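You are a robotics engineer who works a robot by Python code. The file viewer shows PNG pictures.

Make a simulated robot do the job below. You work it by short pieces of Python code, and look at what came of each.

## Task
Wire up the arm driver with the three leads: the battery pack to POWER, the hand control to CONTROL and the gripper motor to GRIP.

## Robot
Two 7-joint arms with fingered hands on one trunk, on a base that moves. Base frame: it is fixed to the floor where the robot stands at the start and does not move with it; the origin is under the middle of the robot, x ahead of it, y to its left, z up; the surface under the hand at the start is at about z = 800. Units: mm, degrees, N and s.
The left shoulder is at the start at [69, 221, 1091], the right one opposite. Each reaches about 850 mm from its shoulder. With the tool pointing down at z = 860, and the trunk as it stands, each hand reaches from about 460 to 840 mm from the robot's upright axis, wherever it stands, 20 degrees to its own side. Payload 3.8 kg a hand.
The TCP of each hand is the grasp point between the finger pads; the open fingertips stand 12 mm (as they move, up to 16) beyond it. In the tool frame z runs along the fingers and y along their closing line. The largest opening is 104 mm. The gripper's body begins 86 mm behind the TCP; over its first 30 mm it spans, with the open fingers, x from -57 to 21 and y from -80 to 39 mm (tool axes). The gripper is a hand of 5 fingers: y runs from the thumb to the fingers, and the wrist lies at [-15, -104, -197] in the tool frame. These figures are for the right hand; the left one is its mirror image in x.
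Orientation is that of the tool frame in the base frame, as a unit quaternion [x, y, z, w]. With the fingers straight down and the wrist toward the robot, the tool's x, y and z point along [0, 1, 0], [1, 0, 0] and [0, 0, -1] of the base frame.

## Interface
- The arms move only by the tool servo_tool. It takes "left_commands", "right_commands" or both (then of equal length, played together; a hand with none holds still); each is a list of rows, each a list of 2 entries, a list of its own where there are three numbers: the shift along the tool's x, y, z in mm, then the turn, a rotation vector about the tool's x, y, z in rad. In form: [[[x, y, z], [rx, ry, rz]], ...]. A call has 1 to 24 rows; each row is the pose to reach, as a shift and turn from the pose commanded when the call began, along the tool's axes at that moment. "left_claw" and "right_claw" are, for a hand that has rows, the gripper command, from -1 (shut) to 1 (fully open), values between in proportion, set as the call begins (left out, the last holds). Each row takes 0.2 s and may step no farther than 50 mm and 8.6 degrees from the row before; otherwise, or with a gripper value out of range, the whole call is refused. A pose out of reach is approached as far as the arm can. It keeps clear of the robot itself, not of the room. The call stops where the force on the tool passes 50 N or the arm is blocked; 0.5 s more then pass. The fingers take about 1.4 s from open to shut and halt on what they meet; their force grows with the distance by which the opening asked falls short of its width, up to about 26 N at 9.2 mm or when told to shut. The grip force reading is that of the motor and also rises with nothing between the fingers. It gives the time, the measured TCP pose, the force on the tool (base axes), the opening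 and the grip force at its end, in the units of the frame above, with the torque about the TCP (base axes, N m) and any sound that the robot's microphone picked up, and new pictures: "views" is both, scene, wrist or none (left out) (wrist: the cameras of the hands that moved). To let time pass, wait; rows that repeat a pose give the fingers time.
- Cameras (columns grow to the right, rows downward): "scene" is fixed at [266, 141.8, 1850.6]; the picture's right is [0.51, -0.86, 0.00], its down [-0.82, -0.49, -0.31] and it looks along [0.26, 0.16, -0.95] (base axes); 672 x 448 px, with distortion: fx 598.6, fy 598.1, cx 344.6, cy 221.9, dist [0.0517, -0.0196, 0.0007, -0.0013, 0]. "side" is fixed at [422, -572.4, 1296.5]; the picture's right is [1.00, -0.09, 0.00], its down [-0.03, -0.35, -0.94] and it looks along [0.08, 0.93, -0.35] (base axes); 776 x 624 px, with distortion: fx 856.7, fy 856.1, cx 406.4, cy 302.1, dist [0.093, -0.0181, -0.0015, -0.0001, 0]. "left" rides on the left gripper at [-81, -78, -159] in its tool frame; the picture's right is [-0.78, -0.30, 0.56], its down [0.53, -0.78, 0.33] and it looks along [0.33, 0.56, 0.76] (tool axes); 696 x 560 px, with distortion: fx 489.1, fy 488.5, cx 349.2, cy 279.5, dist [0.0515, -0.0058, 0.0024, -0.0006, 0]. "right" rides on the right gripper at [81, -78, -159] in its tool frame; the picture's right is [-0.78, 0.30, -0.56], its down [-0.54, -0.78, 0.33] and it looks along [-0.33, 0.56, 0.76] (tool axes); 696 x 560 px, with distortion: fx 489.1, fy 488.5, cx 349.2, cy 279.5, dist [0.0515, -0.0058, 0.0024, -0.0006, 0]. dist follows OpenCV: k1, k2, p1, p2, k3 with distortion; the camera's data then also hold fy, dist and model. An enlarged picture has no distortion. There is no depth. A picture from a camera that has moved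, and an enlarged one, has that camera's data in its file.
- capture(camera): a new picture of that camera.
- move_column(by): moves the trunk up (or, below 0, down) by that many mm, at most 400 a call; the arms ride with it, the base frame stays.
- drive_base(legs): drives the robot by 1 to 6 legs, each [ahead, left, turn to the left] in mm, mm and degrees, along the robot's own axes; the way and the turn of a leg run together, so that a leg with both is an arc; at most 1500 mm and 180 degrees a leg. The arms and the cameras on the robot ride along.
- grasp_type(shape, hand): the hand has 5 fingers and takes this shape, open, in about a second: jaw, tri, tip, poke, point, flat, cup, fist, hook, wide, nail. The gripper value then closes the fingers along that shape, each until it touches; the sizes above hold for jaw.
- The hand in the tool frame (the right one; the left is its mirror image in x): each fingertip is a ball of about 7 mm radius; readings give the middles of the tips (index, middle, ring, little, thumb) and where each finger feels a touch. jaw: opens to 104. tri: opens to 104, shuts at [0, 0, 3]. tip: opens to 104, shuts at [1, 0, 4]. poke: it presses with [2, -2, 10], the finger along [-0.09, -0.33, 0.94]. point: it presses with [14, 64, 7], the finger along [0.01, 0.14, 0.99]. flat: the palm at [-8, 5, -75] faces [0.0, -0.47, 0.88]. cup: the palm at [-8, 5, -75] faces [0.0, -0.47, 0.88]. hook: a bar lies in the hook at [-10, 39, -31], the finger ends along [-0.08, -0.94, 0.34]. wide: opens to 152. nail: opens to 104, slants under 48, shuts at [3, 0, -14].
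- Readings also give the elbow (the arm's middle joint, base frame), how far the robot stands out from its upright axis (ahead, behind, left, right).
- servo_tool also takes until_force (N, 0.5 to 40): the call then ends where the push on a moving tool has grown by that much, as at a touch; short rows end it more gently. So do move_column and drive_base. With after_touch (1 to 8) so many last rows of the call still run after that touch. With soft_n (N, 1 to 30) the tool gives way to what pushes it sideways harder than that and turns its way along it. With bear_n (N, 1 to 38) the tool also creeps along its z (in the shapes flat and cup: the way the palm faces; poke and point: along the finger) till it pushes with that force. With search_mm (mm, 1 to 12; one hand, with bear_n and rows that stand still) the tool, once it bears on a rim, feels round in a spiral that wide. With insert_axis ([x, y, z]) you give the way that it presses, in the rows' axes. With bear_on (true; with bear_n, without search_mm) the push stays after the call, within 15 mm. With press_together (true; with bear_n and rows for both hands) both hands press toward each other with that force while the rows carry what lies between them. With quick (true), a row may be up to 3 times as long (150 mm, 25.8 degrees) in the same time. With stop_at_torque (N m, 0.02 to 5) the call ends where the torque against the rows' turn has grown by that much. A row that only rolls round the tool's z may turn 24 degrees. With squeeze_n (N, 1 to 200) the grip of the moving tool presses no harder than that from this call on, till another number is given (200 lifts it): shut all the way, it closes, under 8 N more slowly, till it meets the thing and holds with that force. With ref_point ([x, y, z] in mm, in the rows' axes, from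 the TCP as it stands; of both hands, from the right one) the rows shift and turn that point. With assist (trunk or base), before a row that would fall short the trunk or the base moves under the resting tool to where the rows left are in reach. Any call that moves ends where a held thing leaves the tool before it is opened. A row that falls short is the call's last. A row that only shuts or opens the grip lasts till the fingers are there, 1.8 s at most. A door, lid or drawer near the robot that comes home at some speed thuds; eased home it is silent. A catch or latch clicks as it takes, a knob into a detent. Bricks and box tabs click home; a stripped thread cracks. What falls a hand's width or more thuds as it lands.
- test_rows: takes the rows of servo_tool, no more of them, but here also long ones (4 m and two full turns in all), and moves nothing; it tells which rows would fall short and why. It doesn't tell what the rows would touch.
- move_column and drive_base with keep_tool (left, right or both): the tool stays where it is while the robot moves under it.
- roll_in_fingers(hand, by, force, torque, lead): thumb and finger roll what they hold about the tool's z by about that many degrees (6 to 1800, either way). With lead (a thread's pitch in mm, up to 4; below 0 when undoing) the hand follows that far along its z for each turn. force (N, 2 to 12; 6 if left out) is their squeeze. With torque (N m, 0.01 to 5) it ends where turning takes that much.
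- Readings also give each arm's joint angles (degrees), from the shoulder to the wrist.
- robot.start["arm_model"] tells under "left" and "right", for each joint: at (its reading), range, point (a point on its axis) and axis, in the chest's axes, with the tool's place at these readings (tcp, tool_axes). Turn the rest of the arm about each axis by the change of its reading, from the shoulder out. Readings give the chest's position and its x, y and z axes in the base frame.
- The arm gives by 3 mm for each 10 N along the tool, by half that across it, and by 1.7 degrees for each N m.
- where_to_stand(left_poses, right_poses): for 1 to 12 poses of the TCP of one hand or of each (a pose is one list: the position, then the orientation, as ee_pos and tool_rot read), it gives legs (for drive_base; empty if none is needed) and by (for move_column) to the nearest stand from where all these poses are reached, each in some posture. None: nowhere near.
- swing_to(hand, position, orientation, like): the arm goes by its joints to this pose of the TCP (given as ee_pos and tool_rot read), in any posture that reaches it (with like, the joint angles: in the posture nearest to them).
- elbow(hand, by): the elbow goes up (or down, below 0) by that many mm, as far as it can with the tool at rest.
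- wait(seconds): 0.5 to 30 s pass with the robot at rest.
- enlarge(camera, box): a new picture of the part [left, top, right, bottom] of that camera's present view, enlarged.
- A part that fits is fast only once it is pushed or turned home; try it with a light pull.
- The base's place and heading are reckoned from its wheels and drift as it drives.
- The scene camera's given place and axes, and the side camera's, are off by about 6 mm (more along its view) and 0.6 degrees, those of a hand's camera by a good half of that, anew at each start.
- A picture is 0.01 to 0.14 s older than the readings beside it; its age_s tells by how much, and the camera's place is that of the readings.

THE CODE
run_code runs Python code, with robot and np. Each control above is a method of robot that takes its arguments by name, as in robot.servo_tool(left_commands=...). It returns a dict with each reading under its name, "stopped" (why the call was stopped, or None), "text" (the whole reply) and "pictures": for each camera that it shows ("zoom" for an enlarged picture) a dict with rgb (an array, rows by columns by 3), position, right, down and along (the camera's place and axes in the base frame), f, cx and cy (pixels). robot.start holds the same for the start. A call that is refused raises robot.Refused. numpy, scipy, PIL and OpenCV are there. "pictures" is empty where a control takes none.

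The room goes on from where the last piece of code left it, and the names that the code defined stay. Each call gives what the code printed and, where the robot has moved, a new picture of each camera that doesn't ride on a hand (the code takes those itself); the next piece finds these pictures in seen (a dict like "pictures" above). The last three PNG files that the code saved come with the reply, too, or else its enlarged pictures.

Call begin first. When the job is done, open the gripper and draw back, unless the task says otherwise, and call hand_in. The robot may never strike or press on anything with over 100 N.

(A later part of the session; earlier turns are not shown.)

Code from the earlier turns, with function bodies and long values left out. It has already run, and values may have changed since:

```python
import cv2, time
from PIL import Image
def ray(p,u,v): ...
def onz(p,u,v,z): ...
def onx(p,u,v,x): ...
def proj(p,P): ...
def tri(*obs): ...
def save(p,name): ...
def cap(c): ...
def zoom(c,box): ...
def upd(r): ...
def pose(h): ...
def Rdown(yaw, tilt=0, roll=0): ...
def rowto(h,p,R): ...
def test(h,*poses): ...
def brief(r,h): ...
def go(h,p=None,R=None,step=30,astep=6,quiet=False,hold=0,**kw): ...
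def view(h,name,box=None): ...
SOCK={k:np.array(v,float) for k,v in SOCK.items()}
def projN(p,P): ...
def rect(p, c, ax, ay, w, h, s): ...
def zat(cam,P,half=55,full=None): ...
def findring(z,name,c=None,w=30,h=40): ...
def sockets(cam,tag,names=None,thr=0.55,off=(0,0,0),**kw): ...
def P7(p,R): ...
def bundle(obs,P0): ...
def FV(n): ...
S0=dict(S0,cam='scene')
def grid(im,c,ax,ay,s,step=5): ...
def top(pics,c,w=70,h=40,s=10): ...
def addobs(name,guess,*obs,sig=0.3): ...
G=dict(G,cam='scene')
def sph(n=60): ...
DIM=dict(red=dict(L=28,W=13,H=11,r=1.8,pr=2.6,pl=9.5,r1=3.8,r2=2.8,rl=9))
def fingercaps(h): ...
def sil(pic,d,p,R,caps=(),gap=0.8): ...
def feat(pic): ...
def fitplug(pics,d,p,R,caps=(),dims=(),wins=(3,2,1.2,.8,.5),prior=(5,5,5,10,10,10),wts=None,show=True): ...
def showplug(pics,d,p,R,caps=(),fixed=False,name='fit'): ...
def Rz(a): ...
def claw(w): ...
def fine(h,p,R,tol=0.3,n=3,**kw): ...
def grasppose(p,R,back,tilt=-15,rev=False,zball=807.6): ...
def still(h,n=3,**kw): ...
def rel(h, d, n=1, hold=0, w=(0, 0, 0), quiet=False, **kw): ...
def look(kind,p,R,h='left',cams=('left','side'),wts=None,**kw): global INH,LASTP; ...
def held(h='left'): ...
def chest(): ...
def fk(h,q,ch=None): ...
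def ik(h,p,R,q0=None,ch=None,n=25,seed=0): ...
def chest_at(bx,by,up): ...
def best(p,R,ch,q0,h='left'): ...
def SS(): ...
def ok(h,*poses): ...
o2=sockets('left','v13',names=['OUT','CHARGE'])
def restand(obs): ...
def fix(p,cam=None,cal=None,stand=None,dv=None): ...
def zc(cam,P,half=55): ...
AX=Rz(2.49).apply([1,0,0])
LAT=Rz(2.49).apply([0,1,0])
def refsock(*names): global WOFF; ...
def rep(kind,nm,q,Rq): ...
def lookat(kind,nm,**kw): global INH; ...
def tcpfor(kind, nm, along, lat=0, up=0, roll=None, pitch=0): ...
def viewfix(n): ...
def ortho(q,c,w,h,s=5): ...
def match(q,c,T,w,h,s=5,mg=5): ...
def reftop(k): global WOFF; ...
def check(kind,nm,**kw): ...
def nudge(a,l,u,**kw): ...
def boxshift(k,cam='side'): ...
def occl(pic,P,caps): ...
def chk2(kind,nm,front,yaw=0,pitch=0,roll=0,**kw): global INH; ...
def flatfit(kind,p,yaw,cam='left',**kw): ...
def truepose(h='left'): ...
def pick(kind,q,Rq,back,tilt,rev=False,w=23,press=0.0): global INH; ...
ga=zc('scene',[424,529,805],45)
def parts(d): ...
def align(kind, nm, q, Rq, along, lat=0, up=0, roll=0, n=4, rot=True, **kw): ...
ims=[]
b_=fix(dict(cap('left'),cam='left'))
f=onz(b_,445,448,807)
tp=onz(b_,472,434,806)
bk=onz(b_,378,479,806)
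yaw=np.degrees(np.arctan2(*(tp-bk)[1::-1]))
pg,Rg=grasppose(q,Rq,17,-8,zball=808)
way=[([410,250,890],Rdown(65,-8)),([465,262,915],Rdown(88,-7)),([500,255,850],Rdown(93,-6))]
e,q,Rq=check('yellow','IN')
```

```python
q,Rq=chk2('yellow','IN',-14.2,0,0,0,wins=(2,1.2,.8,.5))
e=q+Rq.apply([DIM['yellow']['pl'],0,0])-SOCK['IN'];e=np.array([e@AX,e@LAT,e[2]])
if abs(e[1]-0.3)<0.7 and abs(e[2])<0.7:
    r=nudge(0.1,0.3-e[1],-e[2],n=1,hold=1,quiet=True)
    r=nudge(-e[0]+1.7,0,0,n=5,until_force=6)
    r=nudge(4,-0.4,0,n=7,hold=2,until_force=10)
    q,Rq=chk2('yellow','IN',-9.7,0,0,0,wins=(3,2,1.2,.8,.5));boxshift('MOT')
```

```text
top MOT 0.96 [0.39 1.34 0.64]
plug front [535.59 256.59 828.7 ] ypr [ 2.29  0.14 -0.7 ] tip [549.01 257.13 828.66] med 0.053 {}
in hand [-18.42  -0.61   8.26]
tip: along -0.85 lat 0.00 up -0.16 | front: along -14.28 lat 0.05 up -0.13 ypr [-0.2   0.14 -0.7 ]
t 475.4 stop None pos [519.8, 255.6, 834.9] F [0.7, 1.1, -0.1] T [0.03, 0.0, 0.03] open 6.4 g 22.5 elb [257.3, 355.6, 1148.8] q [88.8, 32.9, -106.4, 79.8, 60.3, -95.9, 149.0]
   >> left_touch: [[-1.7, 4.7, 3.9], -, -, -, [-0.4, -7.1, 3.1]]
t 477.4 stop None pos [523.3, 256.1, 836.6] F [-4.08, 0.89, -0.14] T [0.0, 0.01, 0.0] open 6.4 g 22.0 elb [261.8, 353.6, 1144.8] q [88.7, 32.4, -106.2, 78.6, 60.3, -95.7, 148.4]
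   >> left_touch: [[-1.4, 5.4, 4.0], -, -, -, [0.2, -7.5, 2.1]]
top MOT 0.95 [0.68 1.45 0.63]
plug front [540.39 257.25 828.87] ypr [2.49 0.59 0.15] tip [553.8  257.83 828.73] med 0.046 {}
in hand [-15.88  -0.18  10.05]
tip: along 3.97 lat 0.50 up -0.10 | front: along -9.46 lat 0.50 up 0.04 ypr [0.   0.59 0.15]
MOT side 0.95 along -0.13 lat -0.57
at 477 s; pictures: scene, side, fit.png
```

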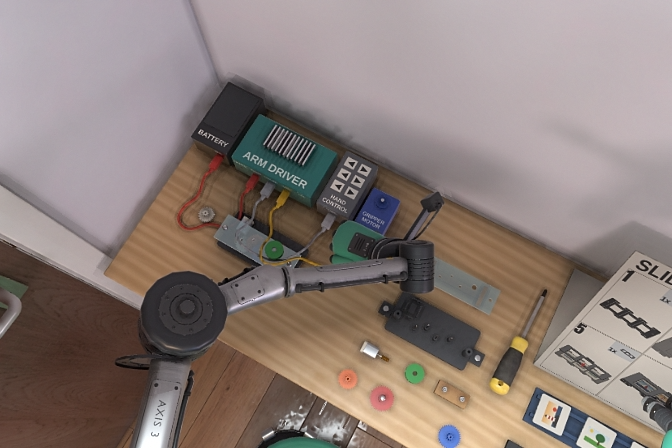

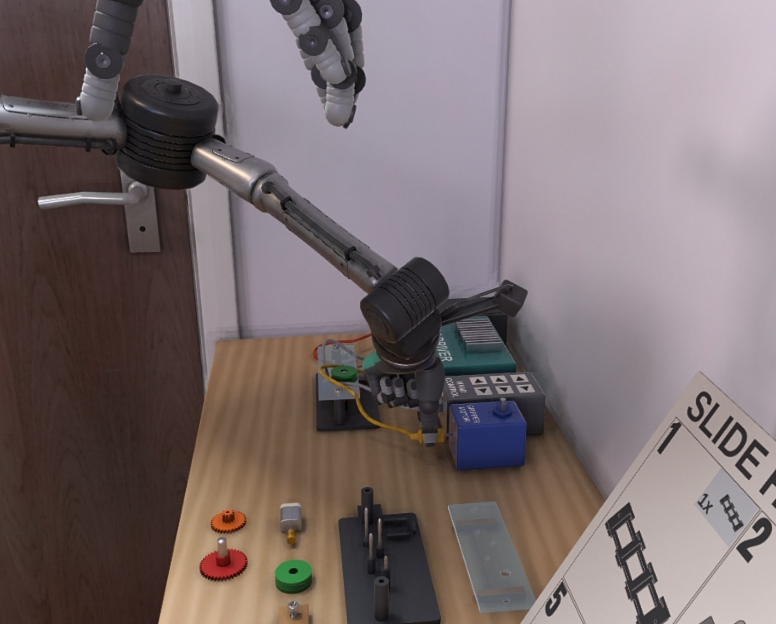

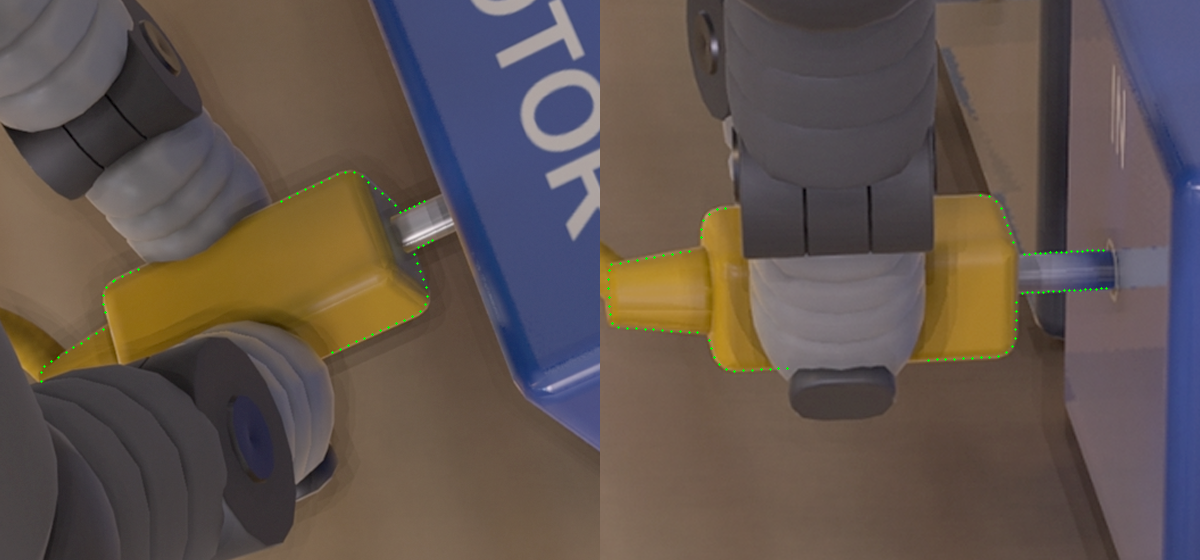

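```python
r=nudge(7,-0.5,-0.2,n=10,hold=2,until_force=8)
if not r['stopped']:
    r=nudge(6,-0.3,0,n=10,hold=3,until_force=8)
q,Rq=chk2('yellow','IN',-0.5,0,0,0,wins=(3,2,1.2,.8,.5));boxshift('MOT')
```

```text
t 480.0 stop None pos [527.0, 256.5, 835.5] F [-7.54, 1.11, 0.65] T [-0.01, 0.03, 0.07] open 6.4 g 21.7 elb [262.2, 348.8, 1146.2] q [88.4, 31.4, -106.0, 76.5, 60.4, -95.4, 147.3]
   >> left_touch: [[-1.4, 4.6, 4.5], -, -, -, [-0.6, -7.2, 2.7]]
t 482.8 stop None pos [532.2, 256.4, 836.8] F [-9.21, -0.46, 0.08] T [-0.01, 0.01, 0.03] open 6.0 g 22.2 elb [263.2, 348.8, 1144.3] q [88.3, 30.7, -105.8, 74.8, 60.4, -95.1, 146.4]
   >> left_touch: [[-0.8, 5.2, 3.6], -, -, -, [-0.2, -6.3, 1.9]]
   >> heard: snap
top MOT 0.94 [-0.86  1.19  0.79]
plug front [549.99 257.93 828.57] ypr [ 2.51  0.22 -3.37] tip [563.41 258.52 828.52] med 0.047 {}
in hand [-16.57   0.1   10.58]
tip: along 13.59 lat 0.77 up -0.31 | front: along 0.16 lat 0.77 up -0.26 ypr [ 0.02  0.22 -3.37]
MOT side 0.95 along -0.13 lat -0.56
at 483 s; pictures: scene, side, fit.png
```

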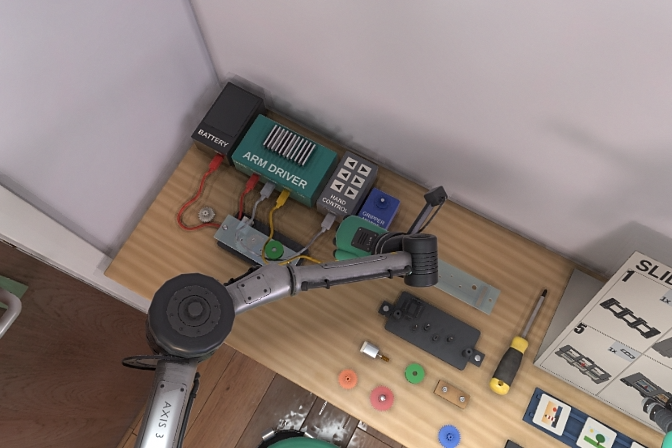

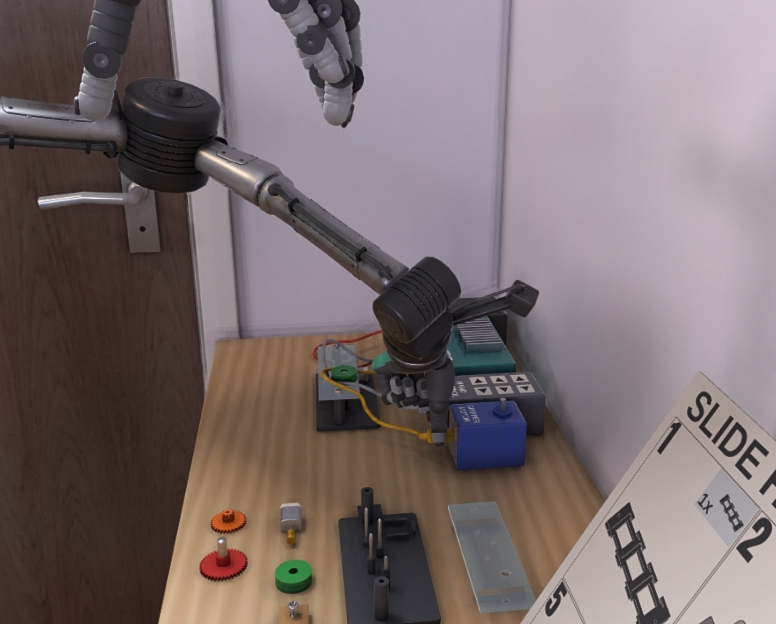

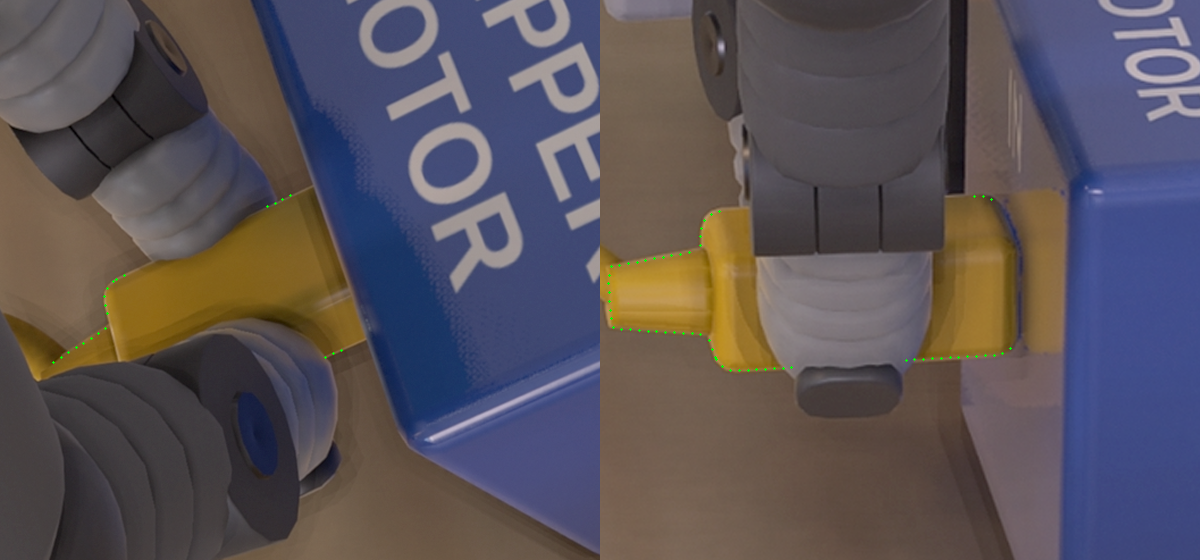

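```python
r=nudge(-6,0.8,0,n=6,hold=3)
r=still('left',4,left_claw=claw(24))
r=nudge(-3,0,25,n=5,until_force=4)
r=nudge(-25,0,70,n=5)
WOFF=np.zeros(3)
way=[([430,300,980],Rdown(55,-15)),([390,400,1000],Rdown(30,-20))]
if ok('left',*way):
    for w in way: r=go('left',*w,step=20,astep=5,hold=1)
r=upd(robot.wait(seconds=5))
for kind,nm in [('red','OUT'),('red','POWER'),('grey','CONTROL'),('grey','LINK'),('yellow','GRIP'),('yellow','IN')]:
    pics=[zc('side',SOCK[nm]-AX*14),zc('scene',SOCK[nm]-AX*14,45)]
    q,Rq,d=fitplug(pics,DIM[kind],SOCK[nm],Rz(2.49),caps=[(np.zeros(3),1)],wins=(2,1.2,.8,.5),prior=(3,.5,.5,2,2,2),show=False);print(nm,end=' ');rep(kind,nm,q,Rq)
save(zoom('left',[230,60,696,435]),'a')
zs=dict(zoom('scene',[160,135,400,295]),cam='scene');save(zs,'b')
save(zoom('side',[300,305,500,466]),'c')
```

```text
t 484.7 stop None pos [532.0, 256.4, 836.0] F [-1.72, -1.46, 0.39] T [-0.02, 0.01, -0.02] open 6.0 g 21.3 elb [263.4, 349.7, 1142.0] q [88.3, 31.3, -105.6, 76.0, 60.0, -95.2, 146.9]
   >> left_touch: [[-0.4, 5.0, 3.7], -, -, -, [-1.2, -6.9, 3.1]]
t 486.5 stop None pos [531.0, 257.7, 835.4] F [-0.38, -0.35, 0.26] T [-0.03, -0.01, 0.04] open 26.1 g 0.1 elb [263.4, 349.7, 1142.0] q [88.3, 31.3, -105.7, 75.9, 60.0, -95.2, 146.9]
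t 487.9 stop None pos [528.1, 257.9, 861.4] F [-0.1, -0.5, -1.1] T [0.04, -0.01, 0.04] open 26.1 g 0.1 elb [260.7, 355.6, 1157.3] q [91.4, 33.0, -105.7, 79.4, 61.7, -97.4, 146.9]
t 489.4 stop None pos [502.5, 256.5, 930.6] F [0.4, -1.0, 0.3] T [0.02, 0.02, -0.02] open 26.1 g 0.2 elb [245.9, 384.9, 1191.0] q [98.9, 39.0, -103.5, 91.6, 65.7, -105.7, 148.3]
t 491.5 stop None pos [429.6, 298.8, 980.6] F [0.5, 0.5, 0.4] T [0.01, -0.03, -0.01] open 26.1 g 0.0 elb [104.1, 497.0, 1198.1] q [106.2, 75.2, -105.1, 130.0, 48.9, -86.6, 117.9]
   err [-0.4 -1.2  0.6] [ 0.45 -0.08  0.3 ]
t 493.5 stop None pos [388.3, 399.1, 1000.3] F [-0.3, 0.0, -0.4] T [0.01, 0.0, 0.0] open 26.1 g 0.0 elb [-60.6, 507.4, 1158.7] q [109.4, 108.5, -101.4, 128.7, 67.5, -56.6, 62.7]
   err [-1.7 -0.9  0.3] [-0.25 -0.24 -0.26]
plug front [536.46 563.37 828.43] ypr [ 3.2  -0.71 -2.93] tip [545.94 563.9  828.55] med 0.005 {}
OUT tip: along 9.56 lat 0.07 up -0.04 | front: along 0.06 lat -0.05 up -0.16 ypr [ 0.71 -0.71 -2.93]
plug front [539.73 484.04 830.86] ypr [  1.3   -3.46 -18.44] tip [549.21 484.25 831.44] med 0.132 {}
POWER tip: along 9.37 lat -1.01 up 2.79 | front: along -0.11 lat -0.82 up 2.21 ypr [ -1.19  -3.46 -18.44]
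plug front [540.88 452.66 830.34] ypr [  1.17  -2.58 -11.09] tip [553.26 452.92 830.9 ] med 0.098 {}
CONTROL tip: along 12.07 lat -0.69 up 2.13 | front: along -0.31 lat -0.40 up 1.57 ypr [ -1.32  -2.58 -11.09]
plug front [546.65 327.58 828.94] ypr [ 2.71 -0.18 -1.98] tip [559.04 328.17 828.98] med 0.089 {}
LINK tip: along 12.15 lat -0.15 up 0.54 | front: along -0.25 lat -0.19 up 0.50 ypr [ 0.22 -0.18 -1.98]
plug front [542.73 420.93 829.07] ypr [ 2.91 -0.4  -2.94] tip [556.14 421.61 829.16] med 0.056 {}
GRIP tip: along 13.53 lat -0.24 up 0.49 | front: along 0.10 lat -0.34 up 0.40 ypr [ 0.42 -0.4  -2.94]
plug front [549.86 257.05 829.05] ypr [ 2.52 -0.37 -2.83] tip [563.28 257.64 829.13] med 0.037 {}
IN tip: along 13.43 lat -0.11 up 0.31 | front: along -0.00 lat -0.12 up 0.22 ypr [ 0.03 -0.37 -2.83]
at 499 s; pictures: scene, side, a.png, b.png, c.png
```

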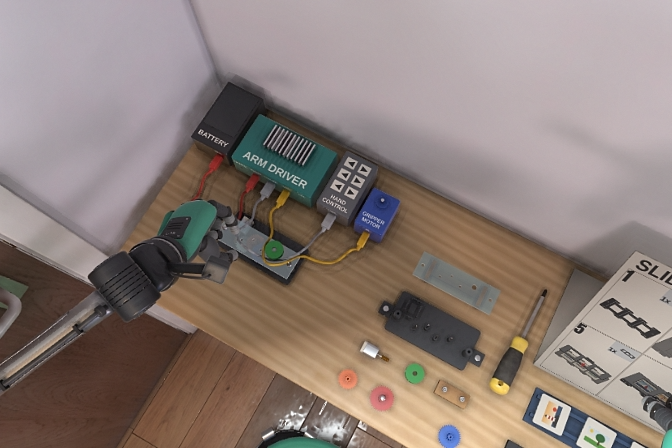

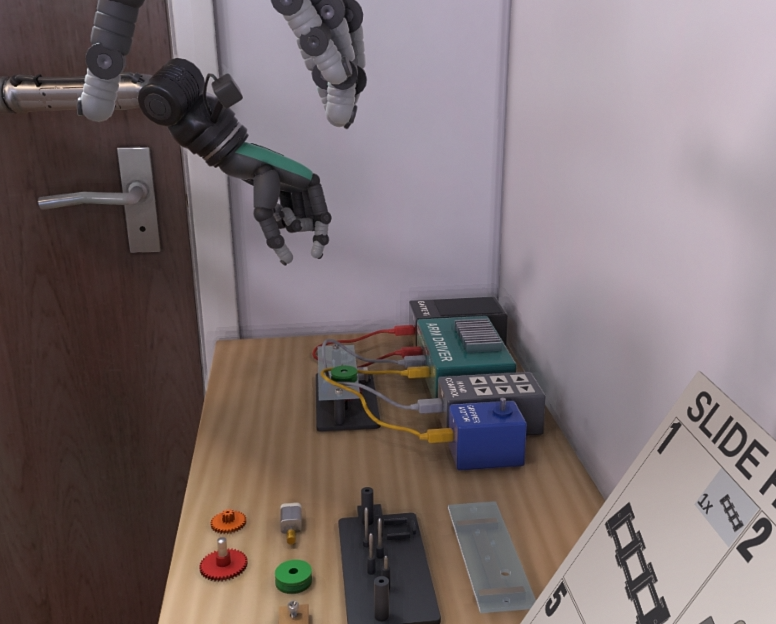

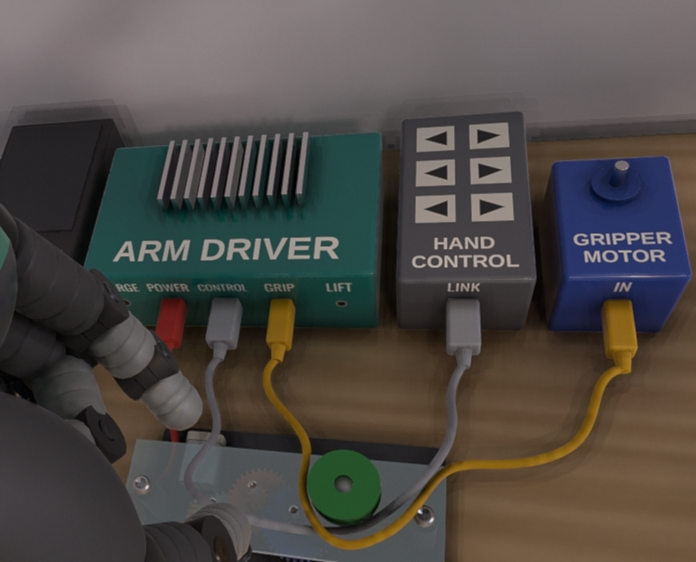

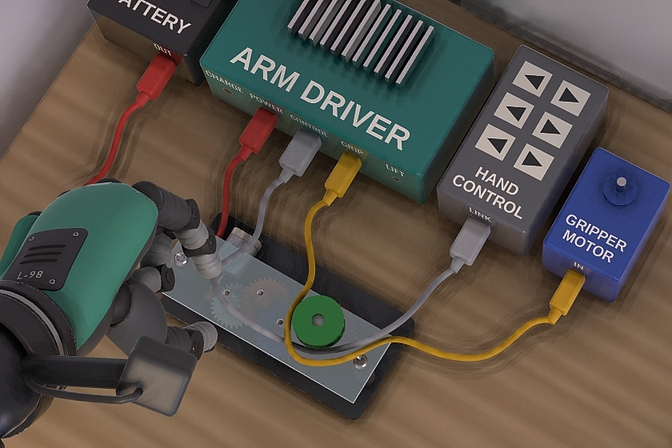

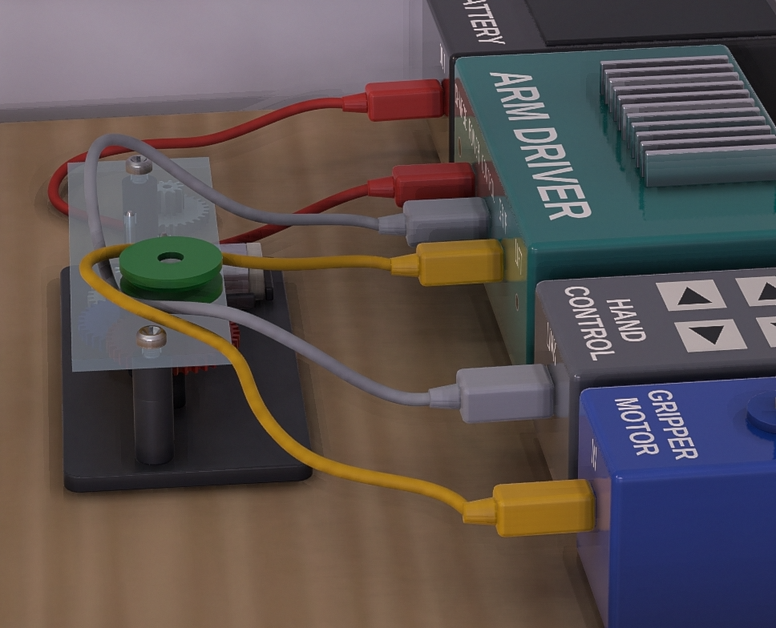

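```python
pw=zc('left',SOCK['CONTROL']-AX*14,70);save(pw,'c')
way=[([360,420,1090],Rdown(10,-10)),([300,430,1130],Rdown(0,0))]
if ok('left',*way):
    for w in way: r=go('left',*w,step=20,astep=5,hold=1,left_claw=1)
n1=dict(zoom('scene',[176,195,236,240]),cam='scene')
o1=dict(zoom('scene',[160,215,220,260]),cam='scene');o1['rgb']=np.array(Image.open('plugs.png'))[:448,:672].copy()
o2=dict(zoom('scene',[130,200,370,390]),cam='scene');o2['rgb']=np.array(Image.open('003_zoom.png').convert('RGB'))
print(o2['rgb'].shape)
ims=[]
for z in (804,811):
    ims.append(np.hstack([grid(rect(fix(p),[426,530,z],[0,-1,0],[-1,0,0],50,50,9),0,0,0,9,10) for p in (o1,o2,ga,n1)]))
save(np.vstack(ims),'a')
gn=dict(zoom('scene',[200,200,330,287]),cam='scene');save(gn,'b')
```

```text
t 500.1 stop None pos [362.6, 421.4, 1088.2] F [0.2, 0.4, -0.7] T [0.03, 0.02, -0.01] open 92.2 g 0.1 elb [-55.0, 509.3, 1166.1] q [113.5, 107.0, -86.3, 122.2, 88.2, -72.6, 29.5]
   err [ 2.6  1.4 -1.8] [-0.09 -0.11  0.03]
t 501.5 stop None pos [299.5, 427.5, 1130.7] F [0.5, -0.2, -0.6] T [0.01, 0.0, -0.02] open 92.2 g 0.1 elb [-75.9, 502.5, 1153.4] q [120.8, 112.0, -80.5, 127.5, 92.4, -86.1, 15.5]
   err [-0.5 -2.5  0.7] [ 0.16  0.32 -0.08]
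Traceback (most recent call last):
  File "code97", line 7, in <module>
    o2=dict(zoom('scene',[130,200,370,390]),cam='scene');o2['rgb']=np.array(Image.open('003_zoom.png').convert('RGB'))
                                                                            ~~~~~~~~~~^^^^^^^^^^^^^^^^
FileNotFoundError: [Errno 2] No such file or directory: '003_zoom.png'
at 502 s; pictures: scene, side, c.png
```

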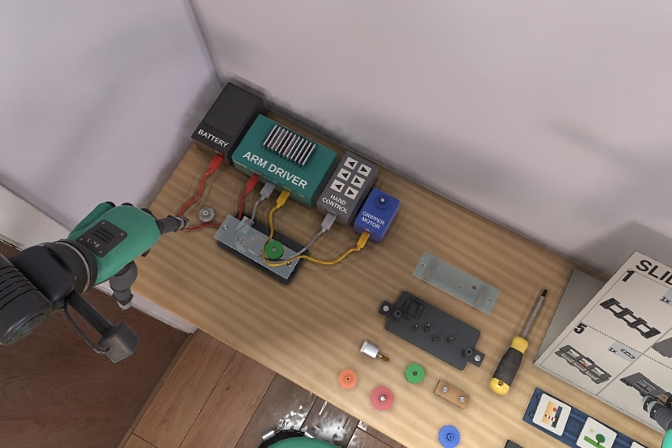

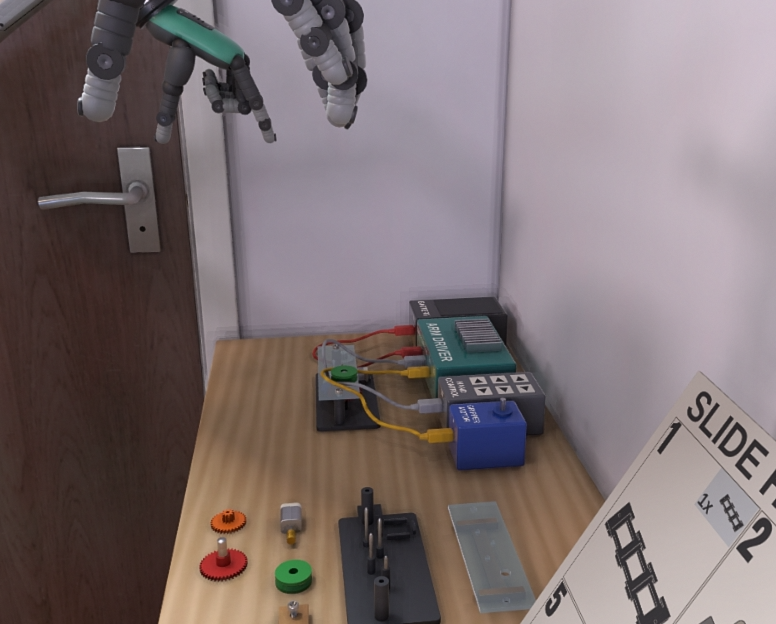

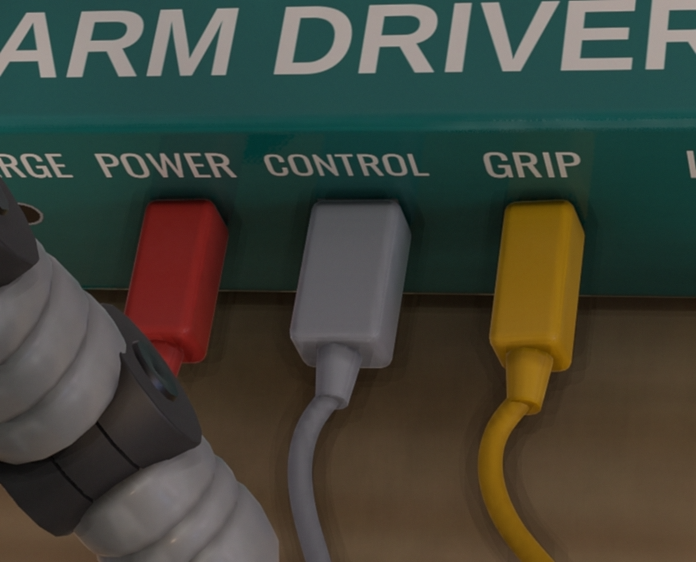

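```python
ims=[]
for z in (804,811):
    ims.append(np.hstack([grid(rect(fix(p),[426,530,z],[0,-1,0],[-1,0,0],50,50,9),0,0,0,9,10) for p in (o1,ga,n1)]))
save(np.vstack(ims),'a')
gn=dict(zoom('scene',[200,200,330,287]),cam='scene');save(gn,'b')
```

```text
at 504 s; pictures: a.png, b.png
```

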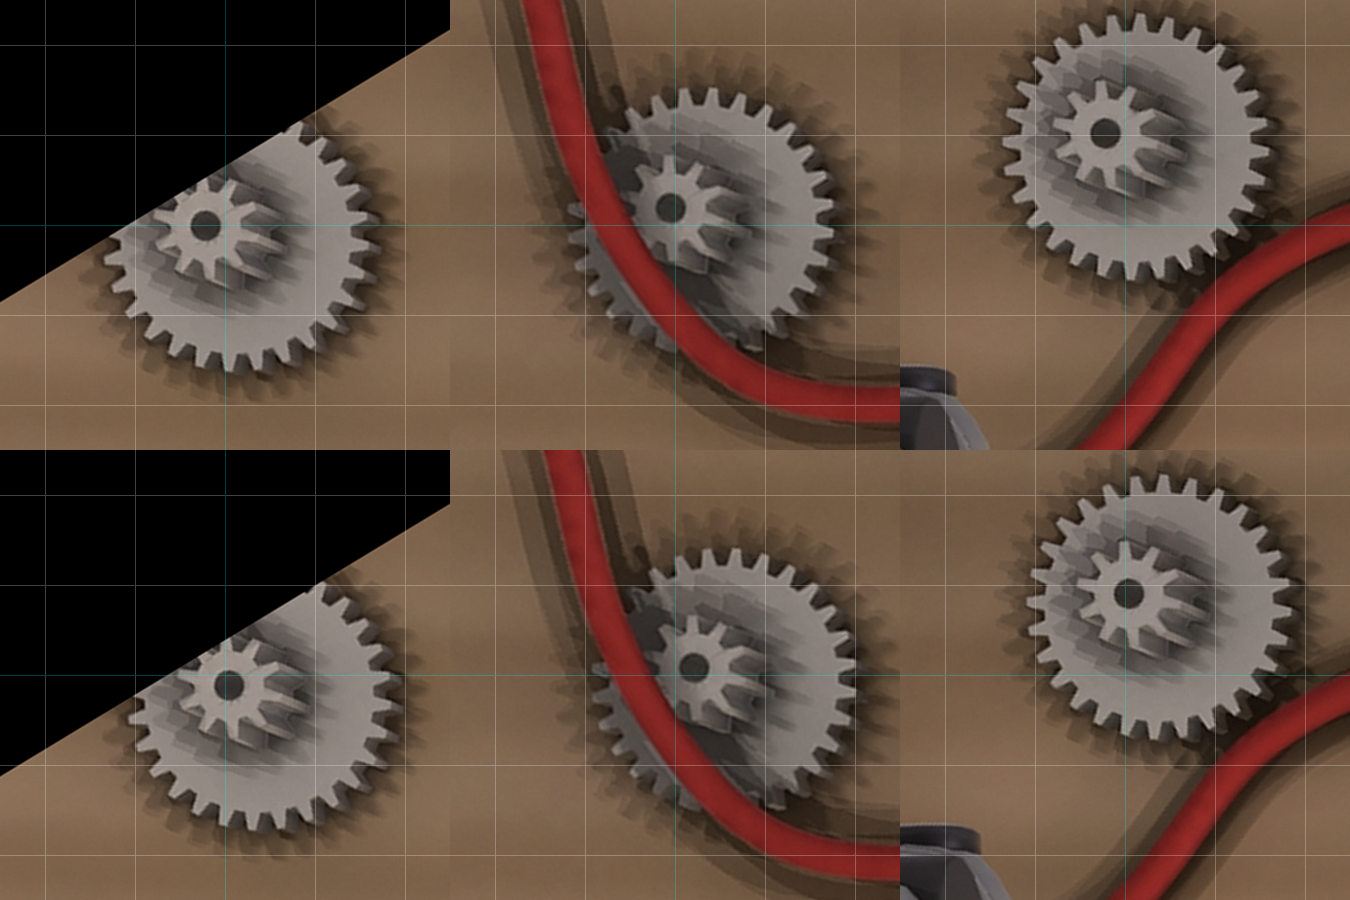

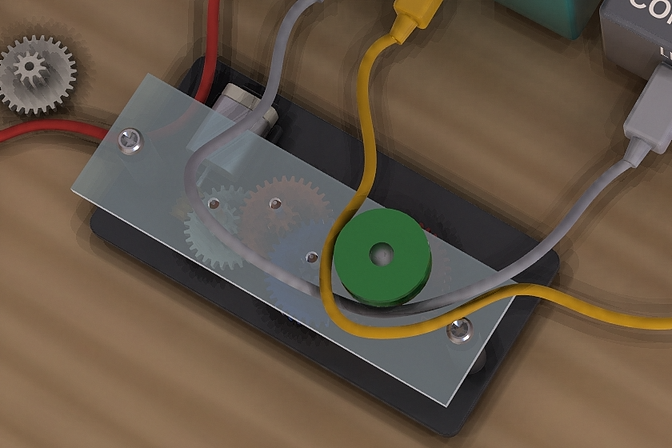

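```python
g_=fix(gn);G0=fix(G)
sl,sr=onz(g_,129,140,847.2),onz(g_,459,330,847.2);sl0,sr0=onz(G0,146,126,847.2),onz(G0,477,305,847.2)
print('gearbox shift',(sl+sr-sl0-sr0)/2,np.linalg.norm((sl+sr-sl0-sr0)/2),'turn',np.degrees(np.arctan2(*(sl-sr)[1::-1])-np.arctan2(*(sl0-sr0)[1::-1])))
def phase(p,px,py):
    c=np.array([426-(py-675)/9,530-(px-225)/9,811]);q=fix(p);g=cv2.cvtColor(p['rgb'],cv2.COLOR_RGB2GRAY).astype(np.float32);out=[]
    th=np.linspace(0,2*np.pi,1440,endpoint=False)
    for z,rad,ns in((803.5,13.9,range(24,35)),(811,4.9,range(8,14))):
        P=np.c_[c[0]+rad*np.cos(th),c[1]+rad*np.sin(th),np.full_like(th,z)];uv=projN(q,P).astype(np.float32)
        v=cv2.remap(g,uv[None,:,0],uv[None,:,1],cv2.INTER_LINEAR)[0];m=uv[:,1]>2;v=v-v[m].mean()
        F={n:(v*m*np.exp(1j*n*th)).sum()/m.sum() for n in ns};n=max(F,key=lambda k:abs(F[k]))
        out.append((n,round(abs(F[n]),1),round(np.degrees(np.angle(F[n]))/n%(360/n),1)))
    print(c,out)
phase(o1,229,685);phase(ga,694-450,667);phase(n1,1129-900,593)
s_,d_=SS();dif=np.abs(cv2.GaussianBlur(s_['rgb'],(0,0),1).astype(int)-cv2.GaussianBlur(S0['rgb'],(0,0),1).astype(int)).max(2)
save(np.clip(dif*4,0,255).astype(np.uint8),'a')
```

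```text
gearbox shift [-35.83  -6.25   0.  ] 36.375471411575745 turn -1.2277196541293773
[424.89 529.56 811.  ] [(29, np.float64(21.2), np.float64(5.0)), (10, np.float64(17.8), np.float64(4.9))]
[426.89 527.89 811.  ] [(29, np.float64(10.7), np.float64(3.5)), (10, np.float64(12.1), np.float64(2.1))]
[435.11 529.56 811.  ] [(28, np.float64(15.2), np.float64(10.6)), (10, np.float64(17.8), np.float64(5.4))]
at 504 s; pictures: a.png
```

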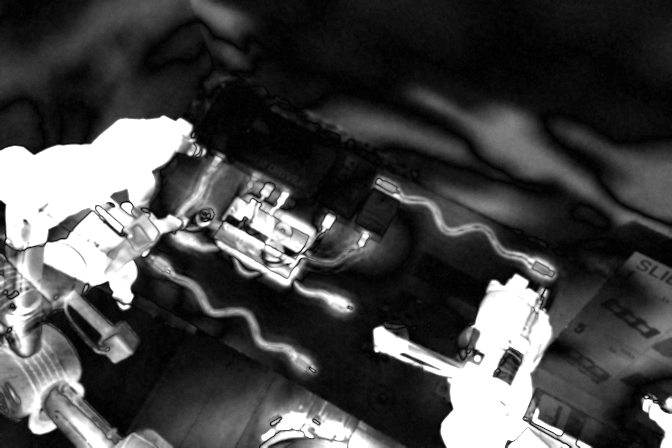

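```python
from scipy.optimize import minimize
def ph2(p,c0,z,rad,ns):
    q=fix(p);g=cv2.cvtColor(p['rgb'],cv2.COLOR_RGB2GRAY).astype(np.float32);th=np.linspace(0,2*np.pi,1440,endpoint=False);out=[]
    def F(c,n):
        P=np.c_[c[0]+rad*np.cos(th),c[1]+rad*np.sin(th),np.full_like(th,z)];uv=projN(q,P).astype(np.float32)
        v=cv2.remap(g,uv[None,:,0],uv[None,:,1],cv2.INTER_LINEAR)[0];m=uv[:,1]>2;v=v-v[m].mean();return (v*m*np.exp(1j*n*th)).sum()/m.sum()
    for n in ns:
        cs=[(c0[0]+a,c0[1]+b) for a in np.arange(-1.2,1.21,.1) for b in np.arange(-1.2,1.21,.1)];c=max(cs,key=lambda c:abs(F(c,n)));f=F(c,n)
        out.append((n,np.round(np.array(c)-c0,2).tolist(),round(float(abs(f)),1),round(float(np.degrees(np.angle(f))/n%(360/n)),1)))
    return out
print('now',ph2(n1,np.array([435.11,529.56]),803.5,13.9,(27,28,29,30)))
print('start',ph2(o1,np.array([424.89,529.56]),803.5,13.9,(27,28,29,30)))
print('now',ph2(n1,np.array([435.11,529.56]),811,4.9,(10,)),'start',ph2(o1,np.array([424.89,529.56]),811,4.9,(10,)))
```

```text
now [(27, [-1.0, -1.0], 15.3, 3.4), (28, [-0.3, -0.6], 26.5, 10.7), (29, [0.3, -1.2], 16.5, 2.5), (30, [-1.1, 0.6], 9.0, 6.3)]
start [(27, [-0.8, -1.0], 25.4, 2.1), (28, [-0.2, -0.7], 25.9, 9.4), (29, [0.4, -0.3], 24.1, 4.0), (30, [0.7, 0.0], 16.3, 11.1)]
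now [(10, [-0.1, -0.1], 18.0, 5.7)] start [(10, [-0.2, -0.1], 18.6, 5.2)]
at 504 s; pictures: none, as the robot has not moved
```

Request:
hand_in()

```text
Handed in.
```

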